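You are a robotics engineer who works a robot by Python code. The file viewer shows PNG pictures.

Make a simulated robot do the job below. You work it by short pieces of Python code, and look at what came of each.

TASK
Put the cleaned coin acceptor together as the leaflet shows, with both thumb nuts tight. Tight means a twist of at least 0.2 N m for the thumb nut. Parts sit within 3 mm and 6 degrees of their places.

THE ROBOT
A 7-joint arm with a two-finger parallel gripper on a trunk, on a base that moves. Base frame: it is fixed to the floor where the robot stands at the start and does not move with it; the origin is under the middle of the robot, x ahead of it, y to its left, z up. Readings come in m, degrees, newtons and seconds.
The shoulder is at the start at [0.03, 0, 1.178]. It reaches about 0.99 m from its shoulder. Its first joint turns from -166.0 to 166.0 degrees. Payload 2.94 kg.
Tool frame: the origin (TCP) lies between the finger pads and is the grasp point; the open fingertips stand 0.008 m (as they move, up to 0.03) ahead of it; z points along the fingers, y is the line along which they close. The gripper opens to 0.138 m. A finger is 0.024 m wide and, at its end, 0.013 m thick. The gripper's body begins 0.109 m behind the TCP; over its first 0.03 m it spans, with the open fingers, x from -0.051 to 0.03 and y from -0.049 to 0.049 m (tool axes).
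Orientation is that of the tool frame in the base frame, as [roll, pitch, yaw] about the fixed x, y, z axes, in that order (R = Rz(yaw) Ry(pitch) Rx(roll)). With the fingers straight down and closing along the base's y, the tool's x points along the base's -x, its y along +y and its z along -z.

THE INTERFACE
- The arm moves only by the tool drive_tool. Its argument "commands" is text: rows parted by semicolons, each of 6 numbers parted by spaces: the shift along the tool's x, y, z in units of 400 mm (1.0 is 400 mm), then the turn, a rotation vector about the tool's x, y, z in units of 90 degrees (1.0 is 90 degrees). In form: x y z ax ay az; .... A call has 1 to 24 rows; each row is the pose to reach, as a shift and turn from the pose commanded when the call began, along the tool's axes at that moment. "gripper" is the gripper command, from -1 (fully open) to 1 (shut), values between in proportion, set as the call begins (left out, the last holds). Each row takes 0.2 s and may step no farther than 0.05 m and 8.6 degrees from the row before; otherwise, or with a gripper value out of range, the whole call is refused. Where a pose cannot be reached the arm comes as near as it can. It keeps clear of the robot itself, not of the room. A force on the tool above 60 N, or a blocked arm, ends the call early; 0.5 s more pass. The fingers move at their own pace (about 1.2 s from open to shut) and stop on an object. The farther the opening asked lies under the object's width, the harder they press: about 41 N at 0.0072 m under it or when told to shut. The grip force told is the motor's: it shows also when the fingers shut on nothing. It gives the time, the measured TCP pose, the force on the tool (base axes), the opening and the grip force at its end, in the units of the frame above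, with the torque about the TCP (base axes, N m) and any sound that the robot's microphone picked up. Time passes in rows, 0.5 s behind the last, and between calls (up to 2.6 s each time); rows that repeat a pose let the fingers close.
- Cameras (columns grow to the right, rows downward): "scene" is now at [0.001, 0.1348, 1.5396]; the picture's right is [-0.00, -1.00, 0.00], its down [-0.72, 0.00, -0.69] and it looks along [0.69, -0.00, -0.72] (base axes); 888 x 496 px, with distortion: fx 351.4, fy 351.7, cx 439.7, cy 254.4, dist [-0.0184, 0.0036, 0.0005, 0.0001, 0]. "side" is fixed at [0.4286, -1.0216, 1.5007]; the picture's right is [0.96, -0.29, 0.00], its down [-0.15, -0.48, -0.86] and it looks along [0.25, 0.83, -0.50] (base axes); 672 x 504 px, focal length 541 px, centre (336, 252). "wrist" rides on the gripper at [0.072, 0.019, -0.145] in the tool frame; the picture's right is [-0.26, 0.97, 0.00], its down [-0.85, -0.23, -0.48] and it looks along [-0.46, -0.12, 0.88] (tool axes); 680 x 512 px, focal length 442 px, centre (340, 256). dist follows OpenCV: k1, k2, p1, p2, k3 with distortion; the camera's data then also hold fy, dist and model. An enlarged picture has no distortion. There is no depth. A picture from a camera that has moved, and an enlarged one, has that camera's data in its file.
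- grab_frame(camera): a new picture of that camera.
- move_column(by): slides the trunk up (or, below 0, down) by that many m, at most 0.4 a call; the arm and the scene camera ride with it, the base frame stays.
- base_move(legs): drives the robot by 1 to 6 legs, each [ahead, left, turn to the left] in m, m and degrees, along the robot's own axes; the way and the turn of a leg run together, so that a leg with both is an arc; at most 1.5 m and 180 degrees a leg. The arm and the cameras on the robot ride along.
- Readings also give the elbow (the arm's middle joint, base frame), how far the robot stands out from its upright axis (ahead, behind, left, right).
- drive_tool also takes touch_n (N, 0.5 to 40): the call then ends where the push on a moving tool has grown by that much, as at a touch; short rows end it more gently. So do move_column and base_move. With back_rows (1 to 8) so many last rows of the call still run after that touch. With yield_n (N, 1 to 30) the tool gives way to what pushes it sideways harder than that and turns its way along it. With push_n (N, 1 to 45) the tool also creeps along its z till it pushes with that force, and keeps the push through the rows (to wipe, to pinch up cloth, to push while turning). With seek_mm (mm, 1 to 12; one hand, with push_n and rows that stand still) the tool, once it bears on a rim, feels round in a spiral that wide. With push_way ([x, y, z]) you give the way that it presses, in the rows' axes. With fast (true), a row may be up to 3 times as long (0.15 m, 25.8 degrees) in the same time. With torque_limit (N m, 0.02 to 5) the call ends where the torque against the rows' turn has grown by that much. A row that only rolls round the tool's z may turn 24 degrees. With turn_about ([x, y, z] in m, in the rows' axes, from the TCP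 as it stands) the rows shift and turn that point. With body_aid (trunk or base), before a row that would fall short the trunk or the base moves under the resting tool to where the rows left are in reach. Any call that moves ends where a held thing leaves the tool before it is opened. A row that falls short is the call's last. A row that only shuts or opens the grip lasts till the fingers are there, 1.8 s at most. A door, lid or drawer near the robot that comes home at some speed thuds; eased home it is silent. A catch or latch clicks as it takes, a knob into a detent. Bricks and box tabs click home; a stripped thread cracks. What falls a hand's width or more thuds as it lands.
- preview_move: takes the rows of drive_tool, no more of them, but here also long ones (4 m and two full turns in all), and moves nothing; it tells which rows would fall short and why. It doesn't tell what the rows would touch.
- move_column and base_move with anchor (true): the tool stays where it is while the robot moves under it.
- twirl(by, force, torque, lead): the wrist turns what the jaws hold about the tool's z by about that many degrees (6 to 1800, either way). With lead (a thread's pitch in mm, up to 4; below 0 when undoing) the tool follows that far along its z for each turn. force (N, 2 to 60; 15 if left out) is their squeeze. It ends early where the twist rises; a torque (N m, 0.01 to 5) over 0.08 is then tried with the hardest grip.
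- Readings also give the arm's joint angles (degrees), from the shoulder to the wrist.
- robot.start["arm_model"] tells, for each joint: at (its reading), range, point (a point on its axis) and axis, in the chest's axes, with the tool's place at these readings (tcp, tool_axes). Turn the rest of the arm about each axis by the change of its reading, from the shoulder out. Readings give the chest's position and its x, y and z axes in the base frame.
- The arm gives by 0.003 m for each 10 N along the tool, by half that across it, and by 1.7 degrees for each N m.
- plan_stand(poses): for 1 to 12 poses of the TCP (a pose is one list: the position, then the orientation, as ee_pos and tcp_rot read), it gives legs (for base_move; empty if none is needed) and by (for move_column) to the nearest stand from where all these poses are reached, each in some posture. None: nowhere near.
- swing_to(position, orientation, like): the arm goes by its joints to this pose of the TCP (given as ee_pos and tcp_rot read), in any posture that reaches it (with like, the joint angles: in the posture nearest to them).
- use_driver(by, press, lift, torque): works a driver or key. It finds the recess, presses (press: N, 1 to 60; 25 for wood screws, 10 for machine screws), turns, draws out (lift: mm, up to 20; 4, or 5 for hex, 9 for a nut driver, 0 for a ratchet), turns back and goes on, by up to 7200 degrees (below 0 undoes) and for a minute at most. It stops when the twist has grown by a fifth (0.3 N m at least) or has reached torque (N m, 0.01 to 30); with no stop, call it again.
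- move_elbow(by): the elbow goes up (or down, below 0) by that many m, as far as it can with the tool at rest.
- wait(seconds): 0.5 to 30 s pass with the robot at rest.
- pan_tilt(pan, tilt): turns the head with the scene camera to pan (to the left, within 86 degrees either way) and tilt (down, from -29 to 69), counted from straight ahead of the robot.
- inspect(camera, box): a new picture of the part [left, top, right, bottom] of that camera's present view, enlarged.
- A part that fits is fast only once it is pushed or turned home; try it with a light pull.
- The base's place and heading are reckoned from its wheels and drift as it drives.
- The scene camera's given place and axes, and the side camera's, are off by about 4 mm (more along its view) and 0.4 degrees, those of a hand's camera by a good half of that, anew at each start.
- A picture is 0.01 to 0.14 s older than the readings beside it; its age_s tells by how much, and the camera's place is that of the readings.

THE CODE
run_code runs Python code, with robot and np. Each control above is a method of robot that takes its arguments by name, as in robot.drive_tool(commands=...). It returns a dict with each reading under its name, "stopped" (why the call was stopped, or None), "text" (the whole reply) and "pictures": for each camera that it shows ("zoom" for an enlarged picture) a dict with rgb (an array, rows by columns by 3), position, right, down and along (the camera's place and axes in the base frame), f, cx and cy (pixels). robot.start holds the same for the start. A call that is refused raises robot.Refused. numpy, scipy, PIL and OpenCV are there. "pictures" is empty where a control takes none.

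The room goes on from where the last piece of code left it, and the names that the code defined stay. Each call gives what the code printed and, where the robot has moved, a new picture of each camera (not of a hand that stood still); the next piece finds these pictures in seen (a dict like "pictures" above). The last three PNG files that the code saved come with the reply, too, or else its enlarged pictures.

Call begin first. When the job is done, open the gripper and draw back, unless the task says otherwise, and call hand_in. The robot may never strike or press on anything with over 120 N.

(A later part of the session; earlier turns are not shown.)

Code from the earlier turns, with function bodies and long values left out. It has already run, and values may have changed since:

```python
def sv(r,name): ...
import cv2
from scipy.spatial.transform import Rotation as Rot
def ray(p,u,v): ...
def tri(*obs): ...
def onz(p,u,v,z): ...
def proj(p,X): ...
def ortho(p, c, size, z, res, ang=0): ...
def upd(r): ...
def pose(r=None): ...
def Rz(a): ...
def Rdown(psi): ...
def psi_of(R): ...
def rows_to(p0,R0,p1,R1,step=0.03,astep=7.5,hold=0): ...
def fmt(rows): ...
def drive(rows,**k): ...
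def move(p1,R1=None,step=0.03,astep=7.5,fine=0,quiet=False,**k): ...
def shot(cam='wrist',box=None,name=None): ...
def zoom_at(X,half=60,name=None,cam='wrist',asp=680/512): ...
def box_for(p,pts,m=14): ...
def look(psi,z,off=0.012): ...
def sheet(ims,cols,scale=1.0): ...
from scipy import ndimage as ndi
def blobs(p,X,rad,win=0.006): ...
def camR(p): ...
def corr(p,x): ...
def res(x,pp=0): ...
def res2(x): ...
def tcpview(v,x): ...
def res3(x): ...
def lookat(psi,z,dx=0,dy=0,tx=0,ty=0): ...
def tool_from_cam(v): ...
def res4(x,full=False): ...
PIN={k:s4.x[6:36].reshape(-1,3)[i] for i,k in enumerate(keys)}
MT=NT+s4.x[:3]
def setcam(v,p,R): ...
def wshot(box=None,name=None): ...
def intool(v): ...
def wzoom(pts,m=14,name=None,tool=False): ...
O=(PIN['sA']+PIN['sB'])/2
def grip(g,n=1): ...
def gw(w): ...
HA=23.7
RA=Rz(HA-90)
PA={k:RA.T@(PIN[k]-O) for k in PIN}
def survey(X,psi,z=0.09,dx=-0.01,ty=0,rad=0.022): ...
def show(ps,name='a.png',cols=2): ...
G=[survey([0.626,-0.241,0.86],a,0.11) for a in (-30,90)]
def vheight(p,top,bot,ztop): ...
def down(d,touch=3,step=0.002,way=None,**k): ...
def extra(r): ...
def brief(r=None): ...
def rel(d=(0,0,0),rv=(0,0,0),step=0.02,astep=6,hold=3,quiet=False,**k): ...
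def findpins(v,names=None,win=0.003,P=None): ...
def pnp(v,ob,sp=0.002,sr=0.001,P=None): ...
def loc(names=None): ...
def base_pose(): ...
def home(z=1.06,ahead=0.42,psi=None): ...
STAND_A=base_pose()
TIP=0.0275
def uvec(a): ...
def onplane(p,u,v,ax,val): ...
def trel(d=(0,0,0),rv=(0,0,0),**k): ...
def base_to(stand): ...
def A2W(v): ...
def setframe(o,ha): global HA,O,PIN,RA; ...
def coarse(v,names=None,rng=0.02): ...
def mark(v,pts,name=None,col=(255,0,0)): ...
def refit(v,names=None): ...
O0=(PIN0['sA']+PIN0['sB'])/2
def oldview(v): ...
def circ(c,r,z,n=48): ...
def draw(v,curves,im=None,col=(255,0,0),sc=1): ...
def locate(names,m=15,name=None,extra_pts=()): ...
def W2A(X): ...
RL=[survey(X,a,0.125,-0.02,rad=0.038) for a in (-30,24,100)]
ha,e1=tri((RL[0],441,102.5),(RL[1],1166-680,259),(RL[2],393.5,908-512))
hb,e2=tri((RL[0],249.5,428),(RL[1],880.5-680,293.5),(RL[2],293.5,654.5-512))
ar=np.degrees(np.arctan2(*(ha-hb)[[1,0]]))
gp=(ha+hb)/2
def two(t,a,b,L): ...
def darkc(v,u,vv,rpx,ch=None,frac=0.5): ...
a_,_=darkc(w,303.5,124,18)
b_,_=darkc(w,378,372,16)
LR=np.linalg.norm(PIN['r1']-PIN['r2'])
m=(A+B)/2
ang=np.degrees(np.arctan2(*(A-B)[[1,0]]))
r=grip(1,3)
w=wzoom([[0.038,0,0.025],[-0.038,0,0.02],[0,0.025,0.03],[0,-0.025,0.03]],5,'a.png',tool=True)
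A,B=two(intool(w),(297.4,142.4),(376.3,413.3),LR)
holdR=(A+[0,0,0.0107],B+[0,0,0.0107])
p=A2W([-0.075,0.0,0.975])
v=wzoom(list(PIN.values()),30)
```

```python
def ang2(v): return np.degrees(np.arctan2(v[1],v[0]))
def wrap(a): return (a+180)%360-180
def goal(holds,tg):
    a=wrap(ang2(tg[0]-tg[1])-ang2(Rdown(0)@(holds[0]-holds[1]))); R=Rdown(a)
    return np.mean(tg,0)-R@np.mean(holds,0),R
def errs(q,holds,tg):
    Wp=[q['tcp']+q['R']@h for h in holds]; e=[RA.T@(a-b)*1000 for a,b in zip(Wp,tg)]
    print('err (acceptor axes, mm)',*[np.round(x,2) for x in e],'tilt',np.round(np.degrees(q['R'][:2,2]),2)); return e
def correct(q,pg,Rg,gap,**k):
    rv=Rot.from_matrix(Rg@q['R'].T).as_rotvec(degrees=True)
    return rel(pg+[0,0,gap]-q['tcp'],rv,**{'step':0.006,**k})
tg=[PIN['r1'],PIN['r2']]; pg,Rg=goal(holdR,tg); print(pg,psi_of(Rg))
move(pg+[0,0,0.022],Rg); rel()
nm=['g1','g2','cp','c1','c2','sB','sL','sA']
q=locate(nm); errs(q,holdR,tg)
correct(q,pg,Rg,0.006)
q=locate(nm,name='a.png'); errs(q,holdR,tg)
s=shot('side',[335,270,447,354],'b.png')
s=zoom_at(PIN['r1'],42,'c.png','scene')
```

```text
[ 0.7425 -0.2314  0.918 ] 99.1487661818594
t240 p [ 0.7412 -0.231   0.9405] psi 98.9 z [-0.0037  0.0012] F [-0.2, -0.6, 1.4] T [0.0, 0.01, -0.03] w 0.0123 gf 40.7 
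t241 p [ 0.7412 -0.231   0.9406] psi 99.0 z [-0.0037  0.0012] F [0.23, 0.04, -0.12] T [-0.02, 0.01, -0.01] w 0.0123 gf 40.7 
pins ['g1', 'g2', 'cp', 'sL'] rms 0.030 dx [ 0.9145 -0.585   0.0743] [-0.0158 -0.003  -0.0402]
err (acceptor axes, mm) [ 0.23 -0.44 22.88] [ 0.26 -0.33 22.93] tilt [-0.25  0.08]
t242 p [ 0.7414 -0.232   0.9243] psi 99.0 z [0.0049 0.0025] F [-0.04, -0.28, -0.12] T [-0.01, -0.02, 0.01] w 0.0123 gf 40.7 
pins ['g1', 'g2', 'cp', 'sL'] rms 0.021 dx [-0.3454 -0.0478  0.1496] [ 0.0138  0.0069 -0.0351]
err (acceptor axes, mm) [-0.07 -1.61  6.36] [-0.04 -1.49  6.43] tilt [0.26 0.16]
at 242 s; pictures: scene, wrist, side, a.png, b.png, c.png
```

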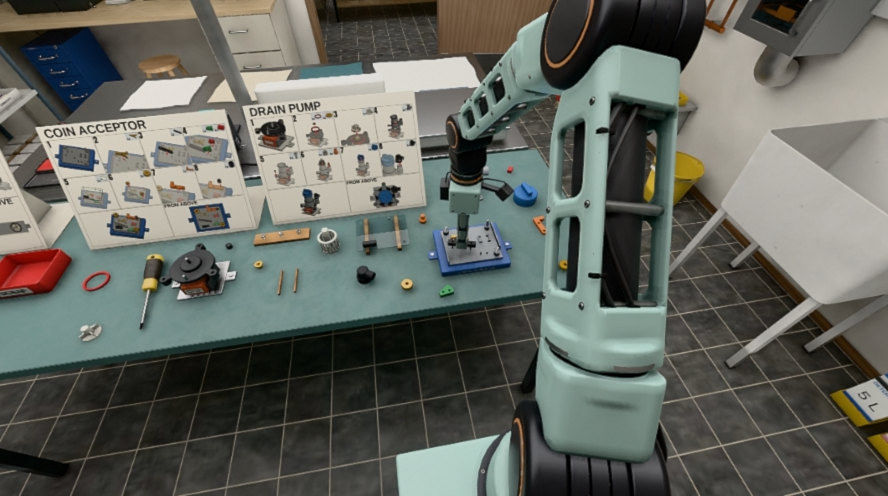

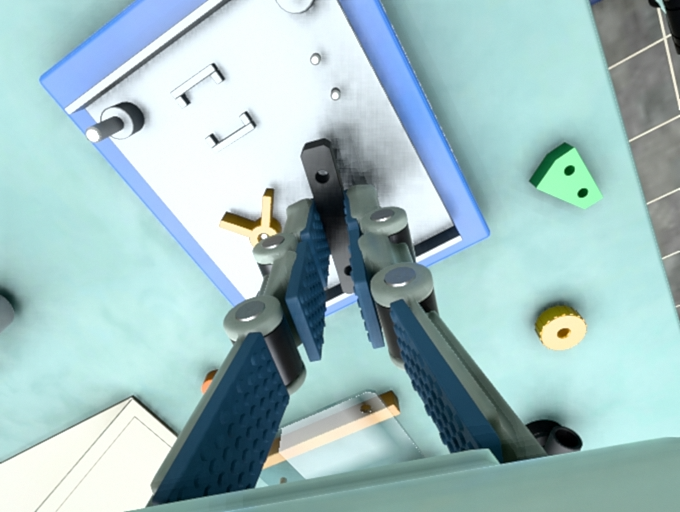

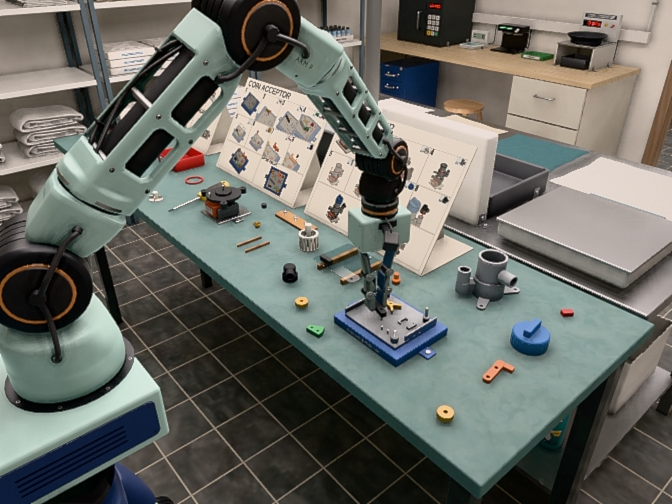

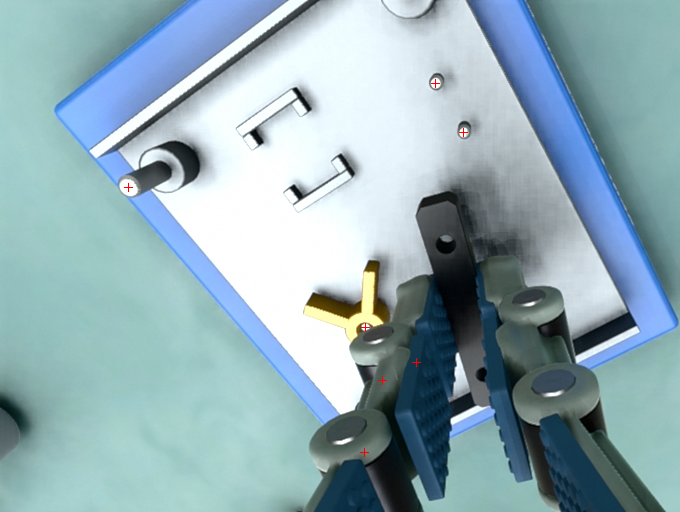

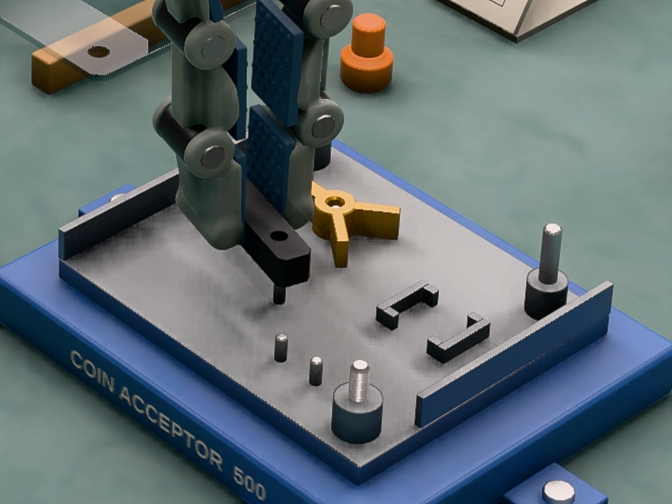

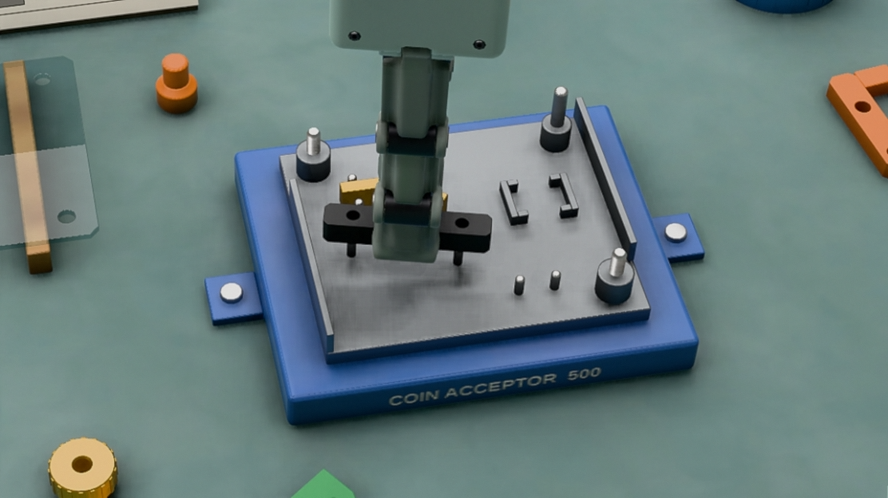

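```python
def shiftfix(q,holds,tg,gap,yaw=False,**k):
    Wp=np.array([q['tcp']+q['R']@h for h in holds]); d=np.mean(tg,0)-Wp.mean(0)+[0,0,gap]
    a=wrap(ang2(tg[0]-tg[1])-ang2(Wp[0]-Wp[1])) if yaw and len(holds)>1 else 0
    if a: d=d-(Rz(a)-np.eye(3))@(Wp.mean(0)-q['tcp'])
    return rel(d,[0,0,a],**{'step':0.003,**k})
shiftfix(q,holdR,tg,0.0025)
q=locate(nm); errs(q,holdR,tg)
```

```text
t243 p [ 0.7428 -0.2307  0.9192] psi 99.0 z [0.0049 0.0025] F [0.11, 0.15, 0.12] T [-0.01, 0.01, 0.0] w 0.0123 gf 40.7 
pins ['g1', 'g2', 'sL'] rms 0.015 dx [ 0.4843 -0.2602  0.2431] [ 0.0051  0.006  -0.0151]
err (acceptor axes, mm) [0.37 1.09 2.41] [0.4  1.22 2.47] tilt [0.27 0.16]
at 243 s; pictures: scene, wrist, side, 383_zoom.png
```

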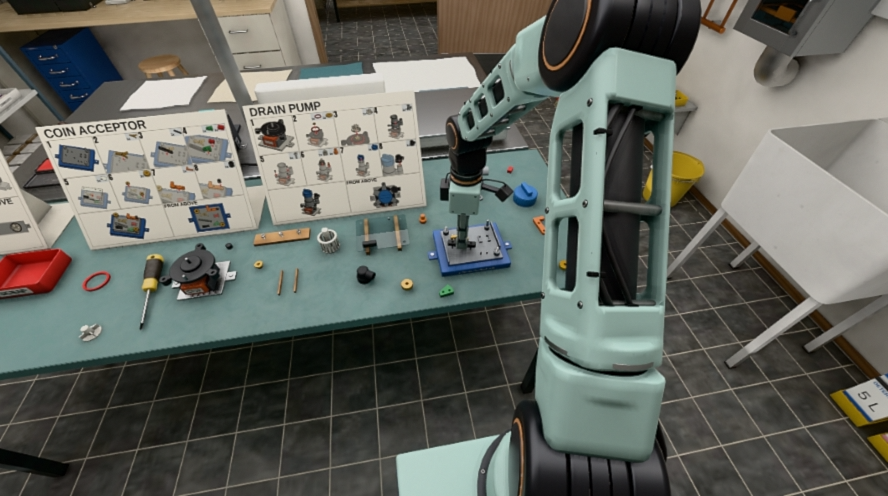

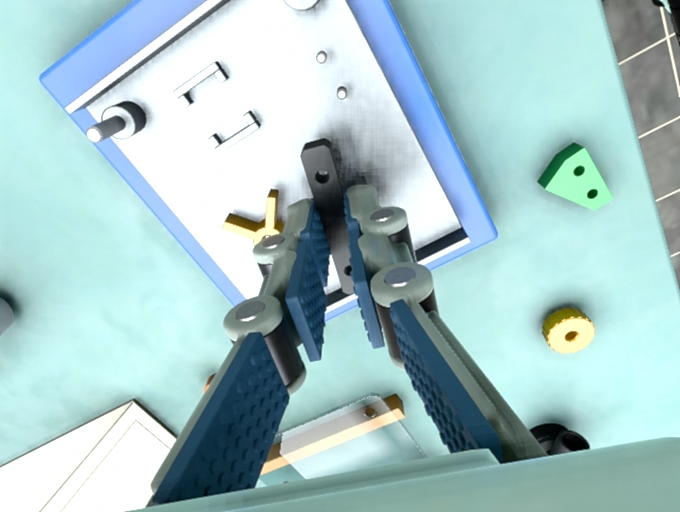

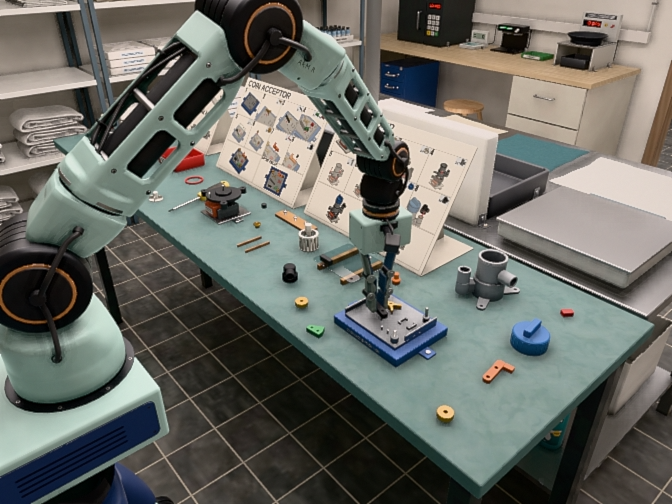

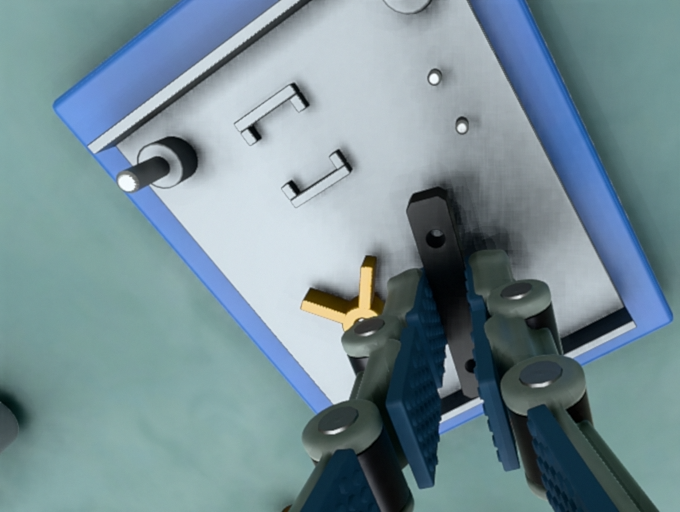

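```python
def servo(holds,tg,gap,nm,tol=0.0003,n=6,gain=0.7,locf=None):
    for i in range(n+1):
        q=(locf or locate)(nm); e=np.mean(errs(q,holds,tg),0)/1000
        if np.linalg.norm(e[:2])<tol and abs(e[2]-gap)<0.001 or i==n: return q
        d=RA@np.array([-e[0]*gain,-e[1]*gain,gap-e[2]])
        p,R=pose(); v=R.T@d; up=R.T@np.array([0,0,0.002])
        if np.linalg.norm(d)<0.001: rows=[v+up,v+up,v+up/2,v,v,v]
        else: rows=[v/2,v,v,v,v]
        drive([np.r_[x/0.4,0,0,0] for x in rows])
q=servo(holdR,tg,0.0015,nm)
```

```text
pins ['g1', 'g2', 'sL'] rms 0.013 dx [ 0.4822 -0.2594  0.2454] [ 0.0048  0.0053 -0.0143]
err (acceptor axes, mm) [0.36 1.09 2.41] [0.4  1.22 2.47] tilt [0.27 0.16]
pins ['g1', 'g2', 'sL'] rms 0.014 dx [ 0.0245 -0.2543 -0.067 ] [0.0006 0.004  0.0013]
err (acceptor axes, mm) [0.18 0.04 1.36] [0.22 0.16 1.42] tilt [0.29 0.16]
at 244 s; pictures: scene, wrist, side, 386_zoom.png, 389_zoom.png
```

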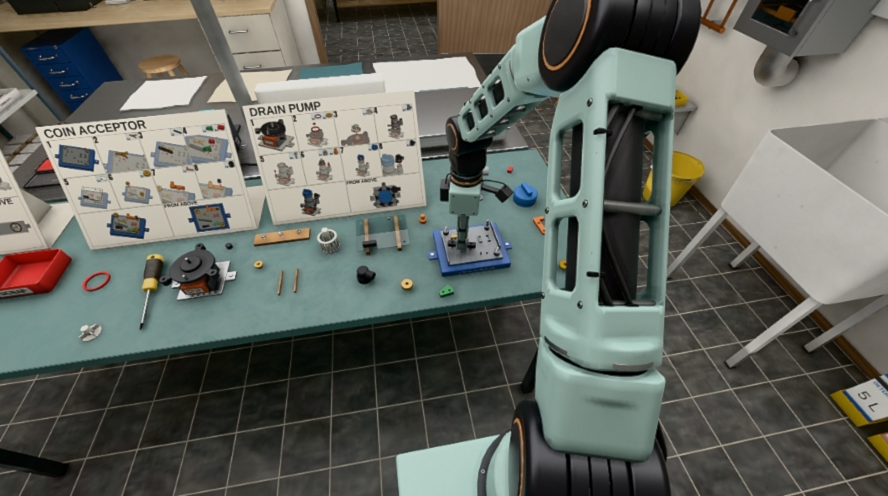

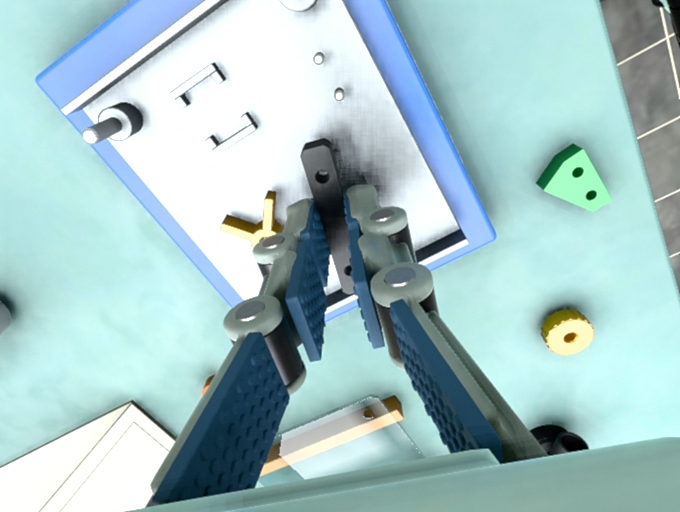

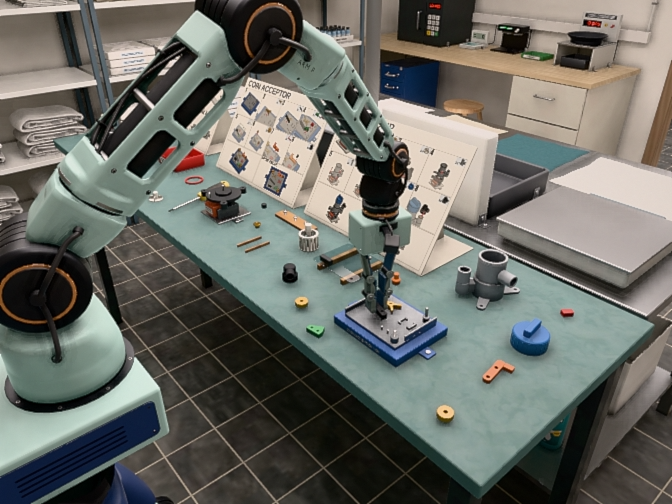

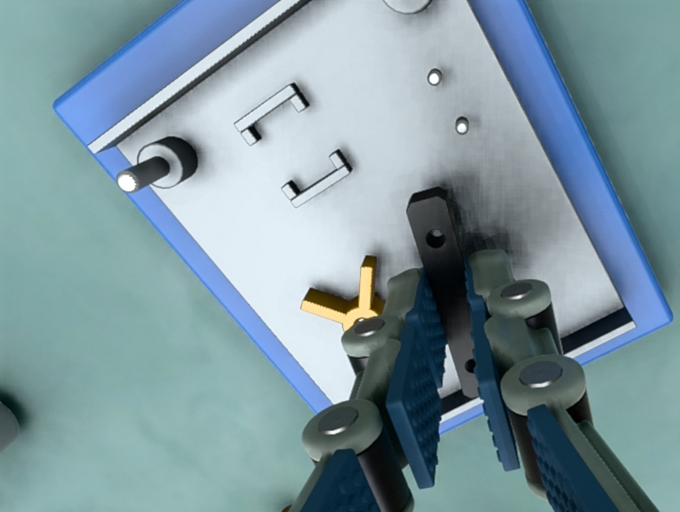

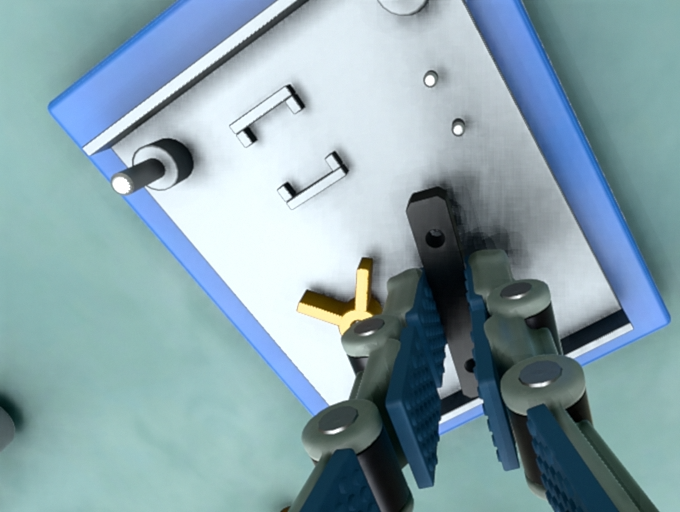

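```python
r=down(0.0125,4,0.0007)
q=locate(nm,name='a.png'); errs(q,holdR,tg)
s=shot('side',[335,270,447,354],'b.png')
```

```text
>> stopped in row 18: the force on the tool changed by as much as was asked; the commanded pose now lies on the row's line, as far along as the tool got
t248 p [ 0.7419 -0.2323  0.9089] psi 99.0 z [0.0049 0.0025] F [0.0, -1.1, 0.8] T [-0.01, 0.0, 0.02] w 0.0123 gf 40.6 STOP
pins ['g1', 'g2', 'sL'] rms 0.043 dx [-0.4778  0.7769  0.3346] [ 0.0125  0.0137 -0.0373]
err (acceptor axes, mm) [ 0.08 -0.63 -8.46] [ 0.13 -0.48 -8.38] tilt [0.3 0.2]
at 248 s; pictures: scene, wrist, side, a.png, b.png
```

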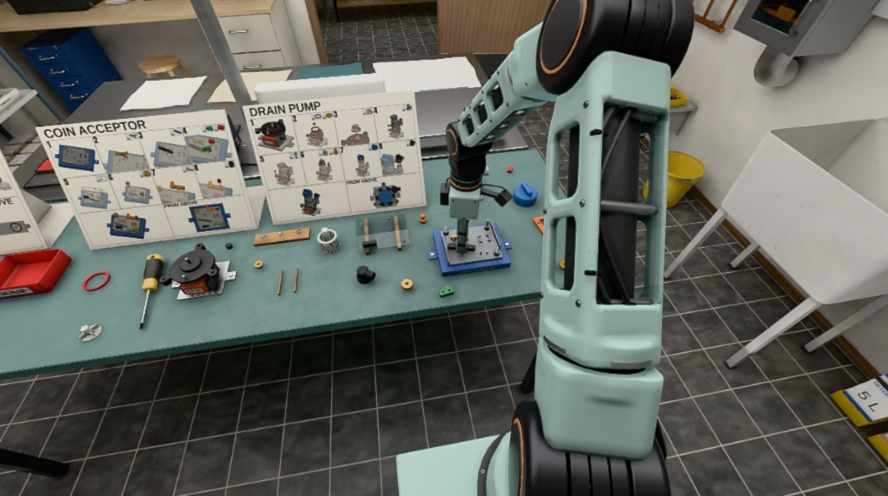

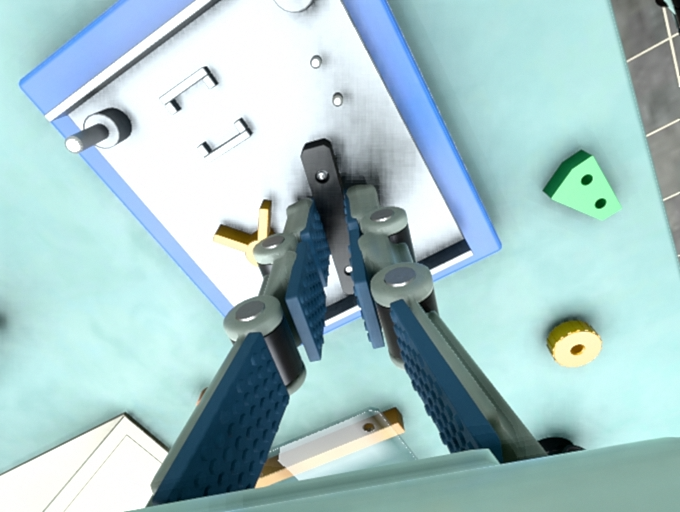

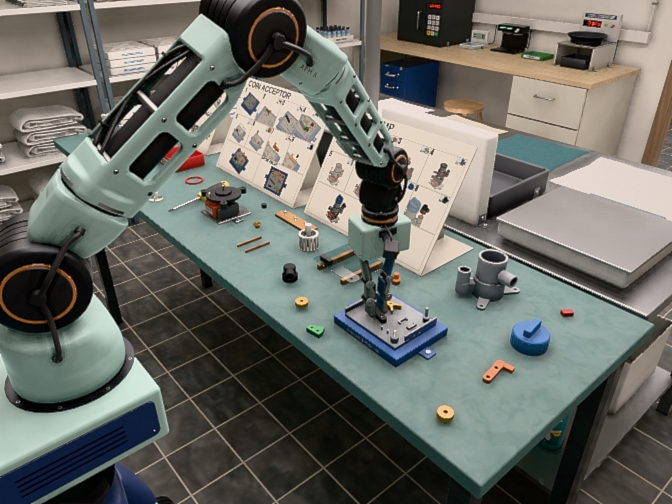

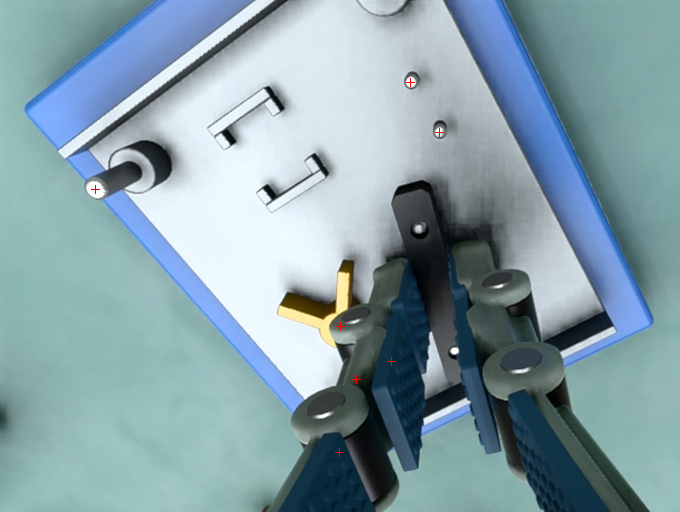

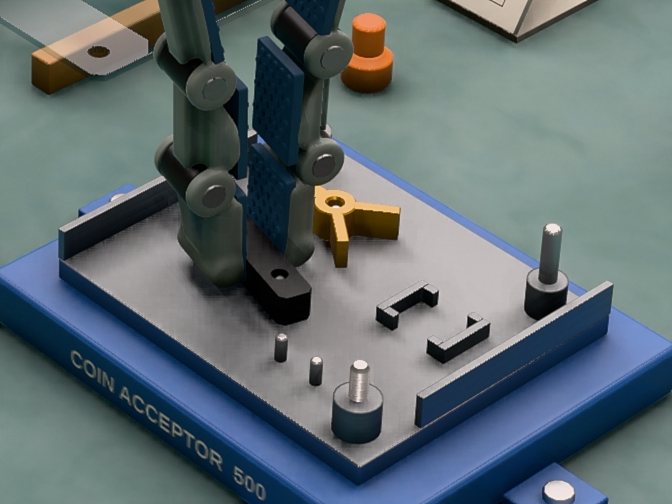

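```python
r=grip(gw(0.0165),4); brief(r)
rel([0,0,0.03],step=0.004)
grip(gw(0.07),2)
rel([0,0,0.035])
q=locate(['g1','g2','cp','c1','c2','r1','r2','sL'],name='b.png')
zg_=0.8607
hN=onz(G[1],1140-680,413,zg_); hW=onz(G[1],1032.5-680,319,zg_); a=ang2(hW-hN)
for n,uv in [('br',(1014,213)),('r2',(945,285)),('apex',(909,422)),('l2',(1180,486)),('bl',(1248,422))]:
    X=onz(G[1],uv[0]-680,uv[1],zg_); print(n,(Rz(-a)@(X-hN)+PA['g2'])[:2]*1000)
print(a)
GX=(hN+hW)/2+(O-O0)
g=survey(GX,a+180,0.10,-0.02,rad=0.028); show([g],cols=1)
```

```text
t250 p [ 0.7418 -0.2323  0.9089] psi 99.0 z [0.0049 0.0025] F [0.03, -0.13, 0.34] T [-0.04, 0.01, 0.01] w 0.0168 gf 0.0 
t252 p [ 0.7414 -0.2325  0.9386] psi 99.0 z [0.0046 0.0043] F [-0.23, 0.08, 0.45] T [-0.01, -0.01, 0.0] w 0.0168 gf 0.7 
t254 p [ 0.7414 -0.2326  0.9748] psi 99.0 z [0.0046 0.0043] F [-0.1, -0.27, 0.38] T [0.01, 0.0, 0.03] w 0.0694 gf 0.0 
pins ['g1', 'g2', 'cp', 'c1', 'c2', 'r1', 'r2', 'sL'] rms 0.022 dx [ 0.8413  0.1665 -0.664 ] [-0.0287 -0.0141 -0.0234]
br [ 39.6161 -44.5267]
r2 [ 39.7088 -34.3899]
apex [ 32.6656 -20.9371]
l2 [  7.1549 -34.6226]
bl [  6.9654 -44.4523]
-57.70000033257062
at 256 s; pictures: scene, wrist, side, b.png, a.png
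```

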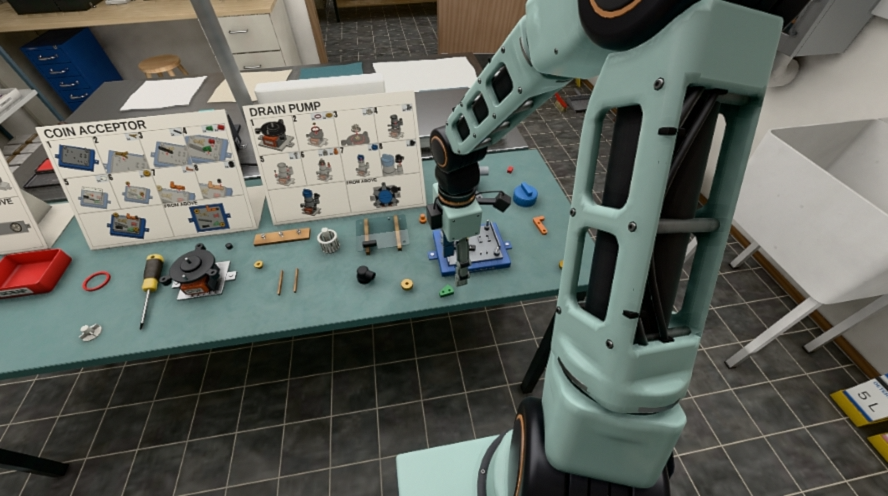

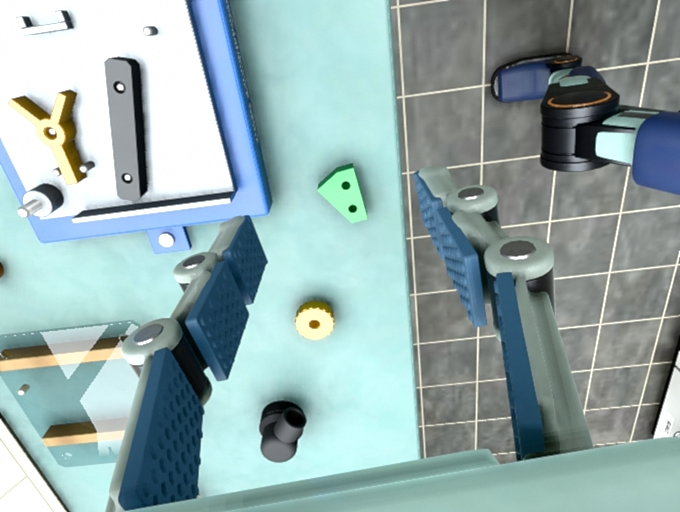

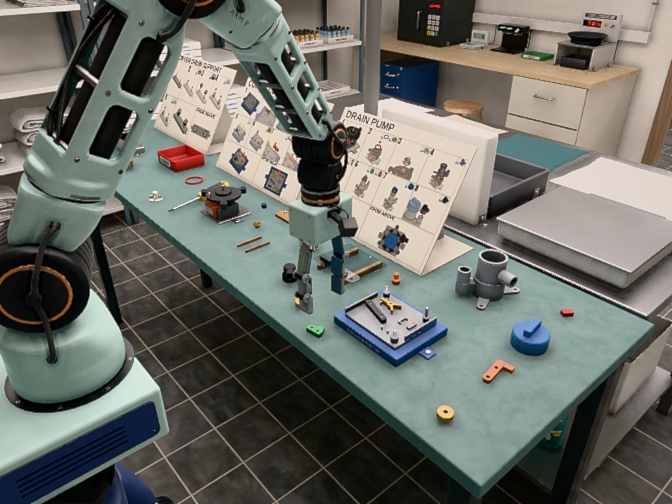

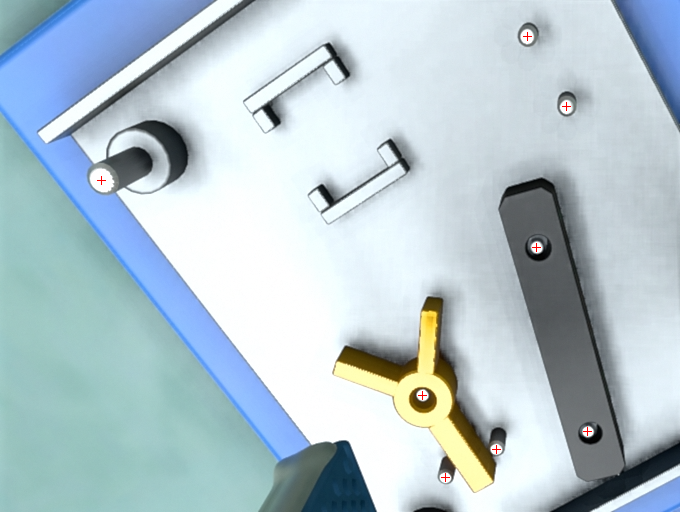

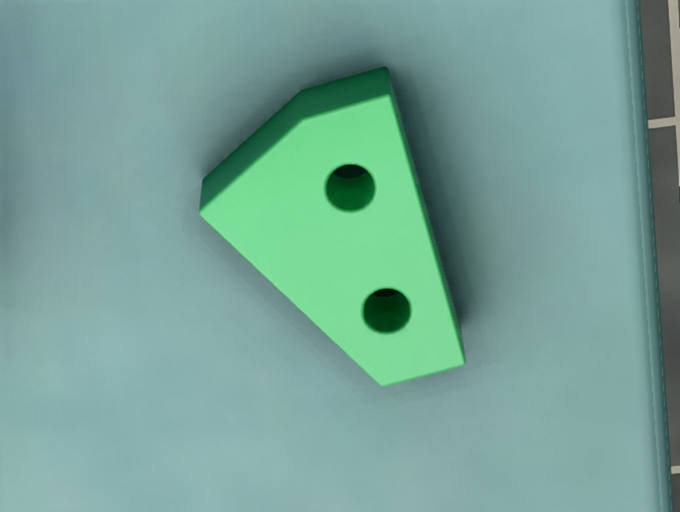

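```python
LG=np.linalg.norm(PIN['g1']-PIN['g2'])
hW=onz(g,*darkc(g,350,187.5,24,1)[0],0.861); hN=onz(g,*darkc(g,386.5,311,23,1)[0],0.861); a=ang2(hW-hN); print(hW,hN,a,np.linalg.norm(hW-hN),LG)
gp=hN+Rz(a)@np.array([0.029-0.0158,0.005,0])
move([gp[0],gp[1],0.97],a+90); move([gp[0],gp[1],0.97],a); grip(gw(0.036),2)
move([gp[0],gp[1],0.896],a,step=0.015); rel()
w=wzoom([[0.028,0,0.035],[-0.015,0,0.03],[0,0.022,0.03],[0,-0.022,0.03]],5,'a.png',tool=True)
```

```text
[ 0.6269 -0.2302  0.861 ] [ 0.6186 -0.2178  0.861 ] -56.61270043931915 0.014925133902822367 0.014909564730515558
t259 p [ 0.631  -0.2246  0.9697] psi 33.4 z [0.0029 0.0019] F [1.3, -0.4, 0.9] T [0.02, -0.01, 0.01] w 0.0694 gf 0.1 
t262 p [ 0.6293 -0.227   0.9691] psi -56.8 z [0. 0.] F [0.2, -0.3, 0.4] T [-0.05, 0.0, 0.0] w 0.0694 gf 0.0 
t264 p [ 0.6302 -0.2253  0.8975] psi -56.5 z [ 0.0024 -0.0005] F [-0.4, 0.2, -0.5] T [-0.01, -0.02, 0.0] w 0.0361 gf 0.5 
t265 p [ 0.6301 -0.2253  0.8976] psi -56.5 z [ 0.0024 -0.0005] F [0.04, 0.27, -0.19] T [-0.03, -0.01, 0.02] w 0.0361 gf 0.3
at 265 s; pictures: scene, wrist, side, a.png
```

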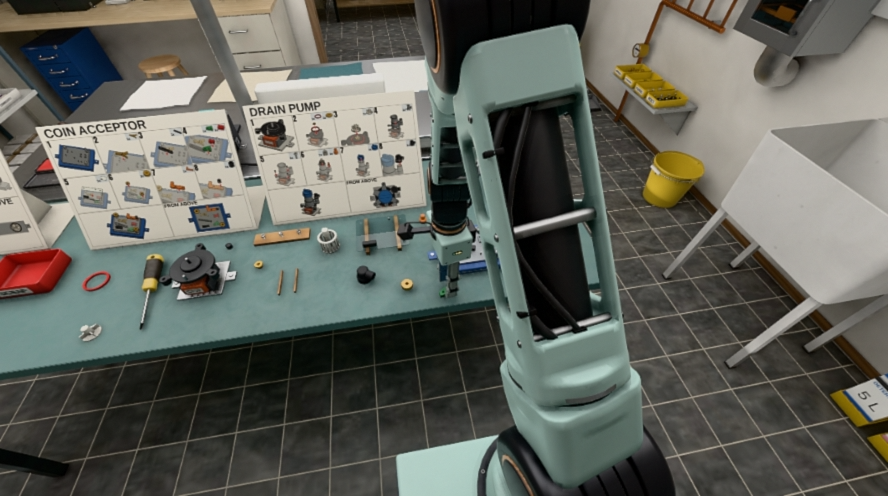

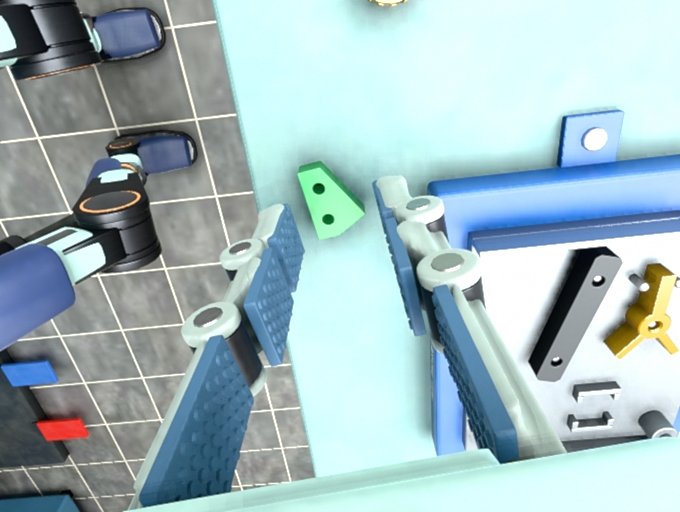

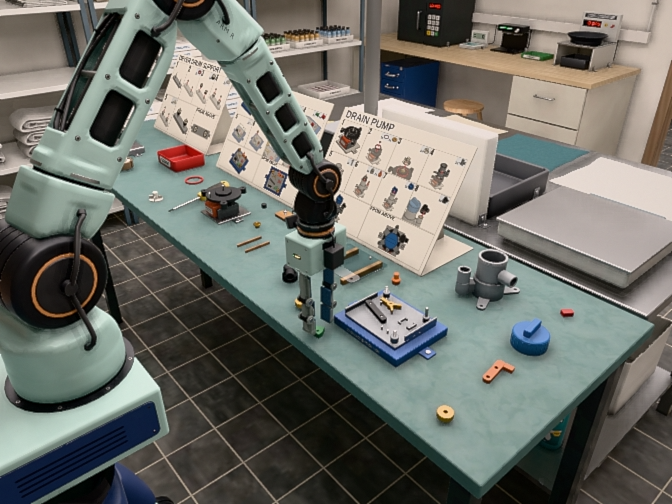

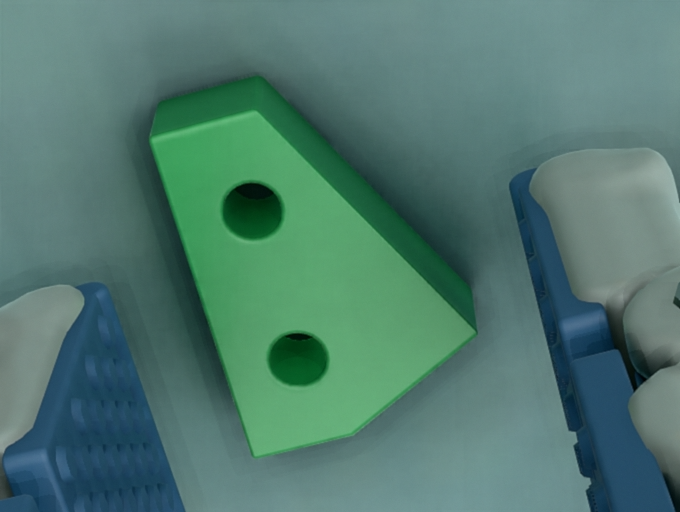

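```python
A,B=two(intool(w),darkc(w,253,210,30,1)[0],darkc(w,298,358.5,29,1)[0],LG); print(A,B,w['tcp'])
ang=ang2(A-B); zt_=w['tcp'][2]-0.861
trel([A[0]-0.0132,(A[1]+B[1])/2+0.005,0.005],[0,0,ang])
trel([0,0,(A[2]+zt_)/2+0.0107-0.0042-TIP-0.005],step=0.002,touch_n=4)
r=grip(gw(0.019),3); brief(r)
r=grip(1,3); brief(r)
w0=wshot()
rel([0,0,0.02],step=0.004)
w=wzoom([[0.028,0,0.03],[-0.015,0,0.02],[0,0.022,0.03],[0,-0.022,0.03]],5,'a.png',tool=True)
```

```text
[ 0.012  -0.0046  0.0355] [-0.0029 -0.0046  0.0355] [ 0.6297 -0.2247  0.8975]
t266 p [ 0.6318 -0.2253  0.8928] psi -56.5 z [ 0.001  -0.0015] F [0.18, 0.0, 0.03] T [-0.01, -0.03, 0.04] w 0.0356 gf 0.4 
t268 p [ 0.6303 -0.2269  0.8819] psi -56.5 z [ 0.001  -0.0015] F [-0.12, -0.12, -0.4] T [-0.01, -0.01, 0.05] w 0.0356 gf 0.0 
t269 p [ 0.6303 -0.2269  0.882 ] psi -56.5 z [ 0.0024 -0.0005] F [-0.08, -0.01, -0.03] T [-0.03, -0.01, -0.02] w 0.024 gf 24.1 
t270 p [ 0.6303 -0.2269  0.882 ] psi -56.5 z [ 0.0024 -0.0005] F [0.1, -0.02, 0.06] T [0.0, 0.03, 0.0] w 0.024 gf 40.0 
t272 p [ 0.6328 -0.226   0.9017] psi -56.5 z [ 0.001  -0.0015] F [-0.13, 0.28, 0.13] T [0.03, 0.02, -0.01] w 0.024 gf 39.8
at 272 s; pictures: scene, wrist, side, a.png
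```

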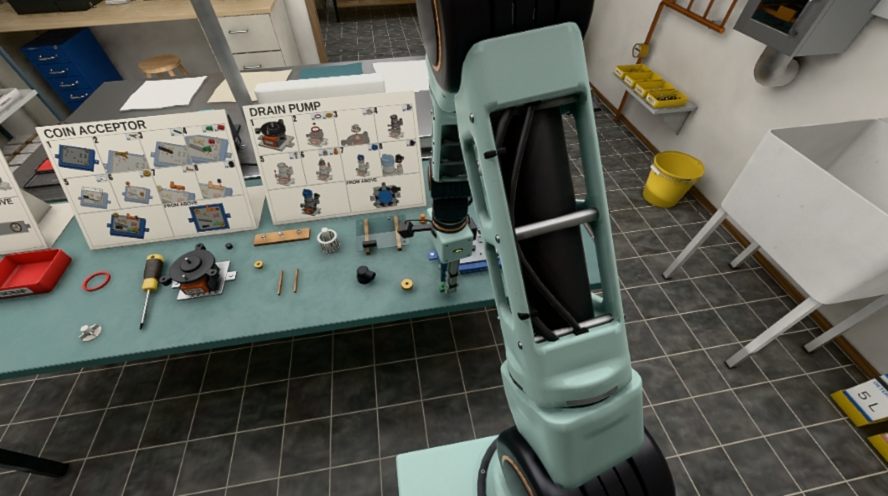

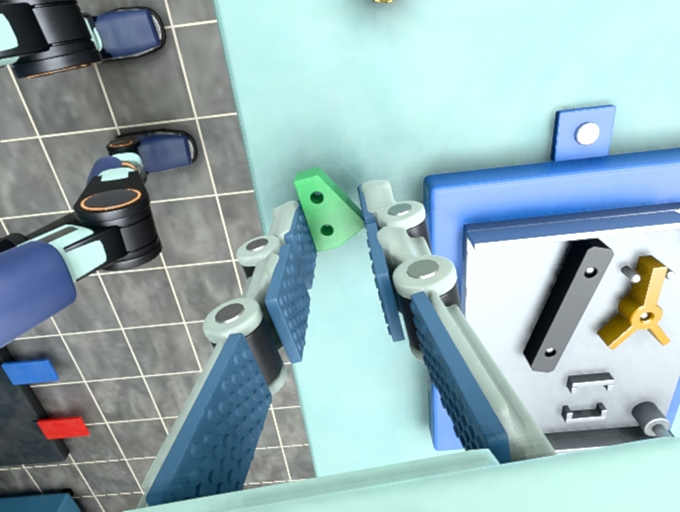

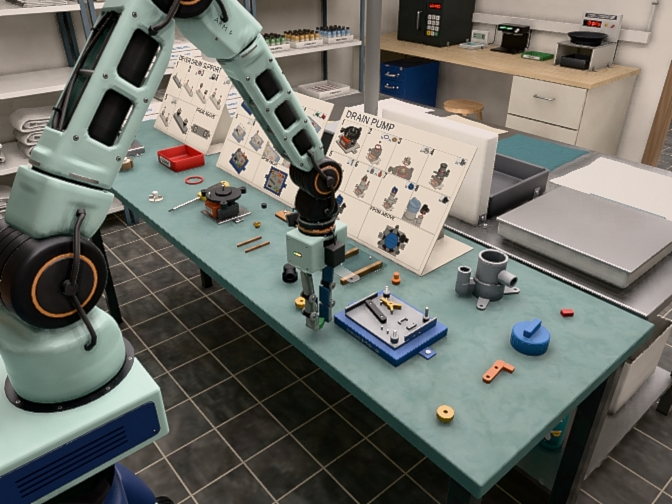

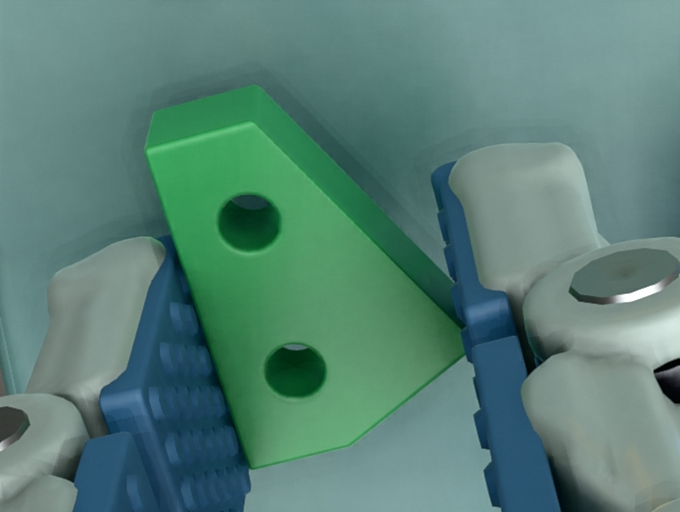

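```python
A,B=two(intool(w),darkc(w,249,222,30,1)[0],darkc(w,295.5,370.5,29,1)[0],LG); print(A,B,w0['tcp'][2]-0.861)
holdG=(A+[0,0,0.0107],B+[0,0,0.0107]); tg=[PIN['g2'],PIN['g1']]
pg,Rg=goal(holdG,tg); print(pg,psi_of(Rg))
p,R=pose(); move([p[0],p[1],0.965],R)
move([pg[0],pg[1],0.965],Rg); move(pg+[0,0,0.022],Rg); rel()
nm=['r1','r2','cp','c1','c2','sB','sL']
q=locate(nm); errs(q,holdG,tg)
shiftfix(q,holdG,tg,0.008,yaw=True)
q=servo(holdG,tg,0.002,nm); mark(q,[PIN[k] for k in nm],'a.png')
s=shot('side',[335,270,447,354],'b.png')
```

```text
[ 0.0139 -0.0043  0.02  ] [-0.001  -0.0043  0.02  ] 0.02161569904336358
[ 0.7459 -0.2908  0.9181] -65.32938577119982
t273 p [ 0.6313 -0.2261  0.9659] psi -56.7 z [-0.0053 -0.0014] F [-0.3, 0.3, 1.0] T [-0.01, 0.02, -0.01] w 0.024 gf 40.5 
t275 p [ 0.7462 -0.2902  0.9643] psi -65.1 z [0.0096 0.0083] F [-0.4, 0.1, 0.0] T [0.0, -0.01, -0.01] w 0.024 gf 39.5 
t275 p [ 0.7469 -0.2934  0.9392] psi -65.7 z [-0.0048 -0.0022] F [0.4, 0.7, -0.2] T [-0.01, -0.03, 0.0] w 0.024 gf 39.7 
t276 p [ 0.747  -0.2931  0.9394] psi -65.6 z [-0.0048 -0.0022] F [-0.03, -0.43, -0.13] T [-0.01, -0.02, 0.01] w 0.024 gf 40.0 
pins ['r1', 'cp', 'sL'] rms 0.041 dx [-1.235   0.7042  0.252 ] [0.0127 0.0071 0.0038]
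err (acceptor axes, mm) [ 0.21 -0.68 22.7 ] [ 0.21 -0.75 22.71] tilt [-0.24 -0.15]
t278 p [ 0.7466 -0.2903  0.9266] psi -65.0 z [-0.0032 -0.0015] F [-0.4, 0.14, 0.19] T [-0.01, 0.0, -0.02] w 0.024 gf 40.2 
pins ['cp', 'c1', 'sL'] rms 0.027 dx [-0.0702  0.065   0.1866] [ 0.0246 -0.013  -0.1004]
err (acceptor axes, mm) [-0.44  0.37  8.59] [-0.44  0.43  8.6 ] tilt [-0.22 -0.13]
pins ['cp', 'sL'] rms 0.011 dx [0.1251 0.5097 0.59  ] [ 0.0143 -0.0062 -0.0439]
err (acceptor axes, mm) [-0.08 -0.54  1.43] [-0.08 -0.47  1.43] tilt [-0.19 -0.08]
pins ['cp', 'sL'] rms 0.011 dx [-0.476   0.0538  0.2079] [ 0.0137 -0.0057 -0.0435]
err (acceptor axes, mm) [0.09 0.18 2.45] [0.09 0.24 2.45] tilt [-0.21 -0.08]
at 280 s; pictures: scene, wrist, side, a.png, b.png
```

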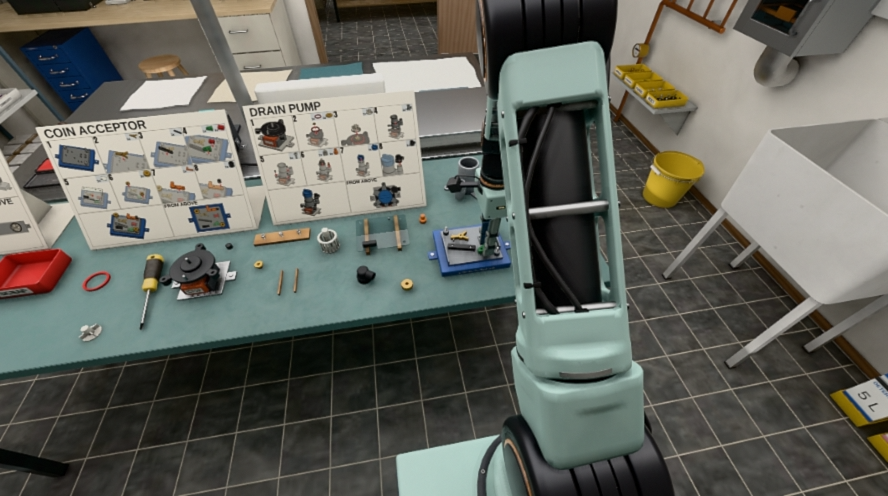

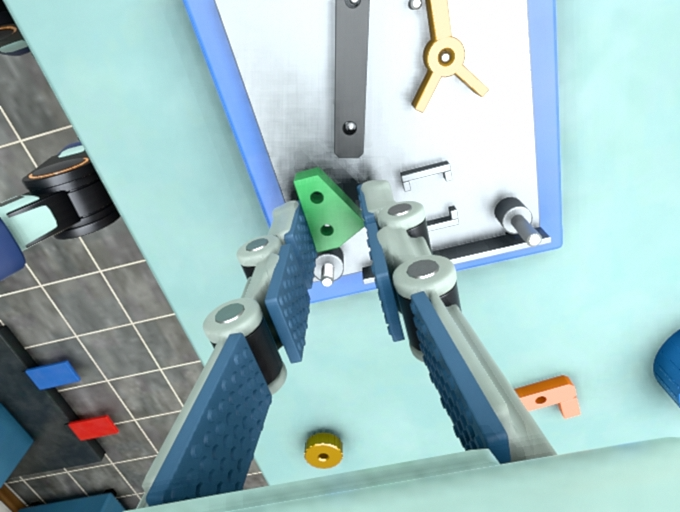

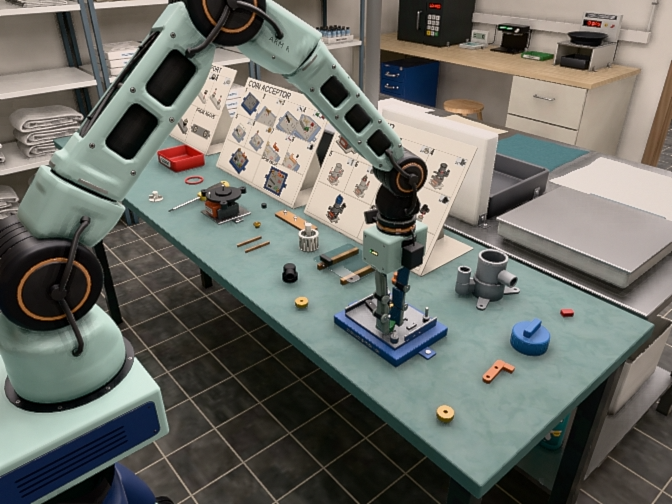

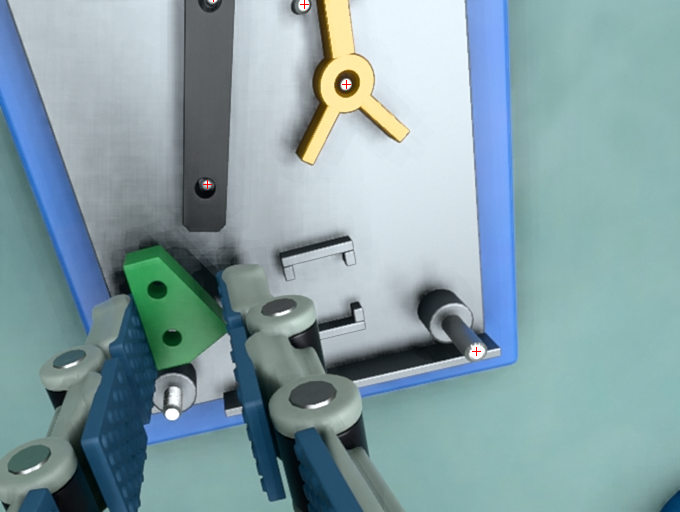

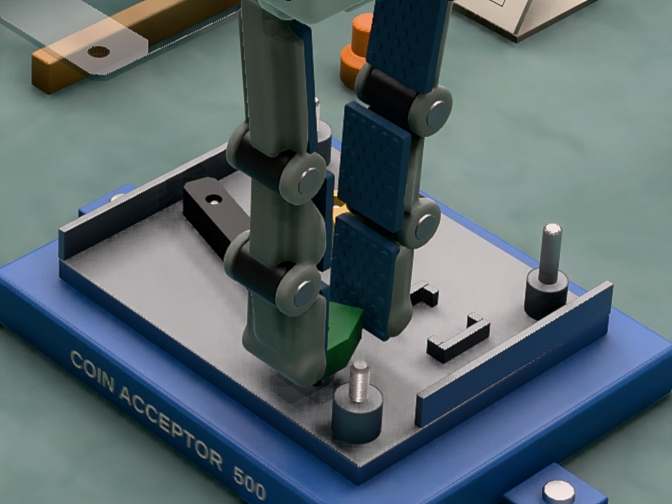

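```python
r=down(0.0135,4,0.0007)
q=locate(nm+['sA'],name='a.png'); errs(q,holdG,tg)
s=shot('side',[335,290,447,374],'b.png')
```

```text
>> stopped in row 18: the force on the tool changed by as much as was asked; the commanded pose now lies on the row's line, as far along as the tool got
t285 p [ 0.746  -0.2916  0.9086] psi -65.0 z [-0.0032 -0.0015] F [-0.2, 0.9, 0.4] T [-0.02, 0.02, 0.01] w 0.024 gf 39.9 STOP
pins ['r1', 'cp', 'sL', 'sA'] rms 0.026 dx [-0.4446  0.7175  1.4689] [ 0.0274 -0.0346 -0.0503]
err (acceptor axes, mm) [-0.    0.08 -7.16] [-0.    0.13 -7.16] tilt [-0.18 -0.1 ]
at 285 s; pictures: scene, wrist, side, a.png, b.png
```

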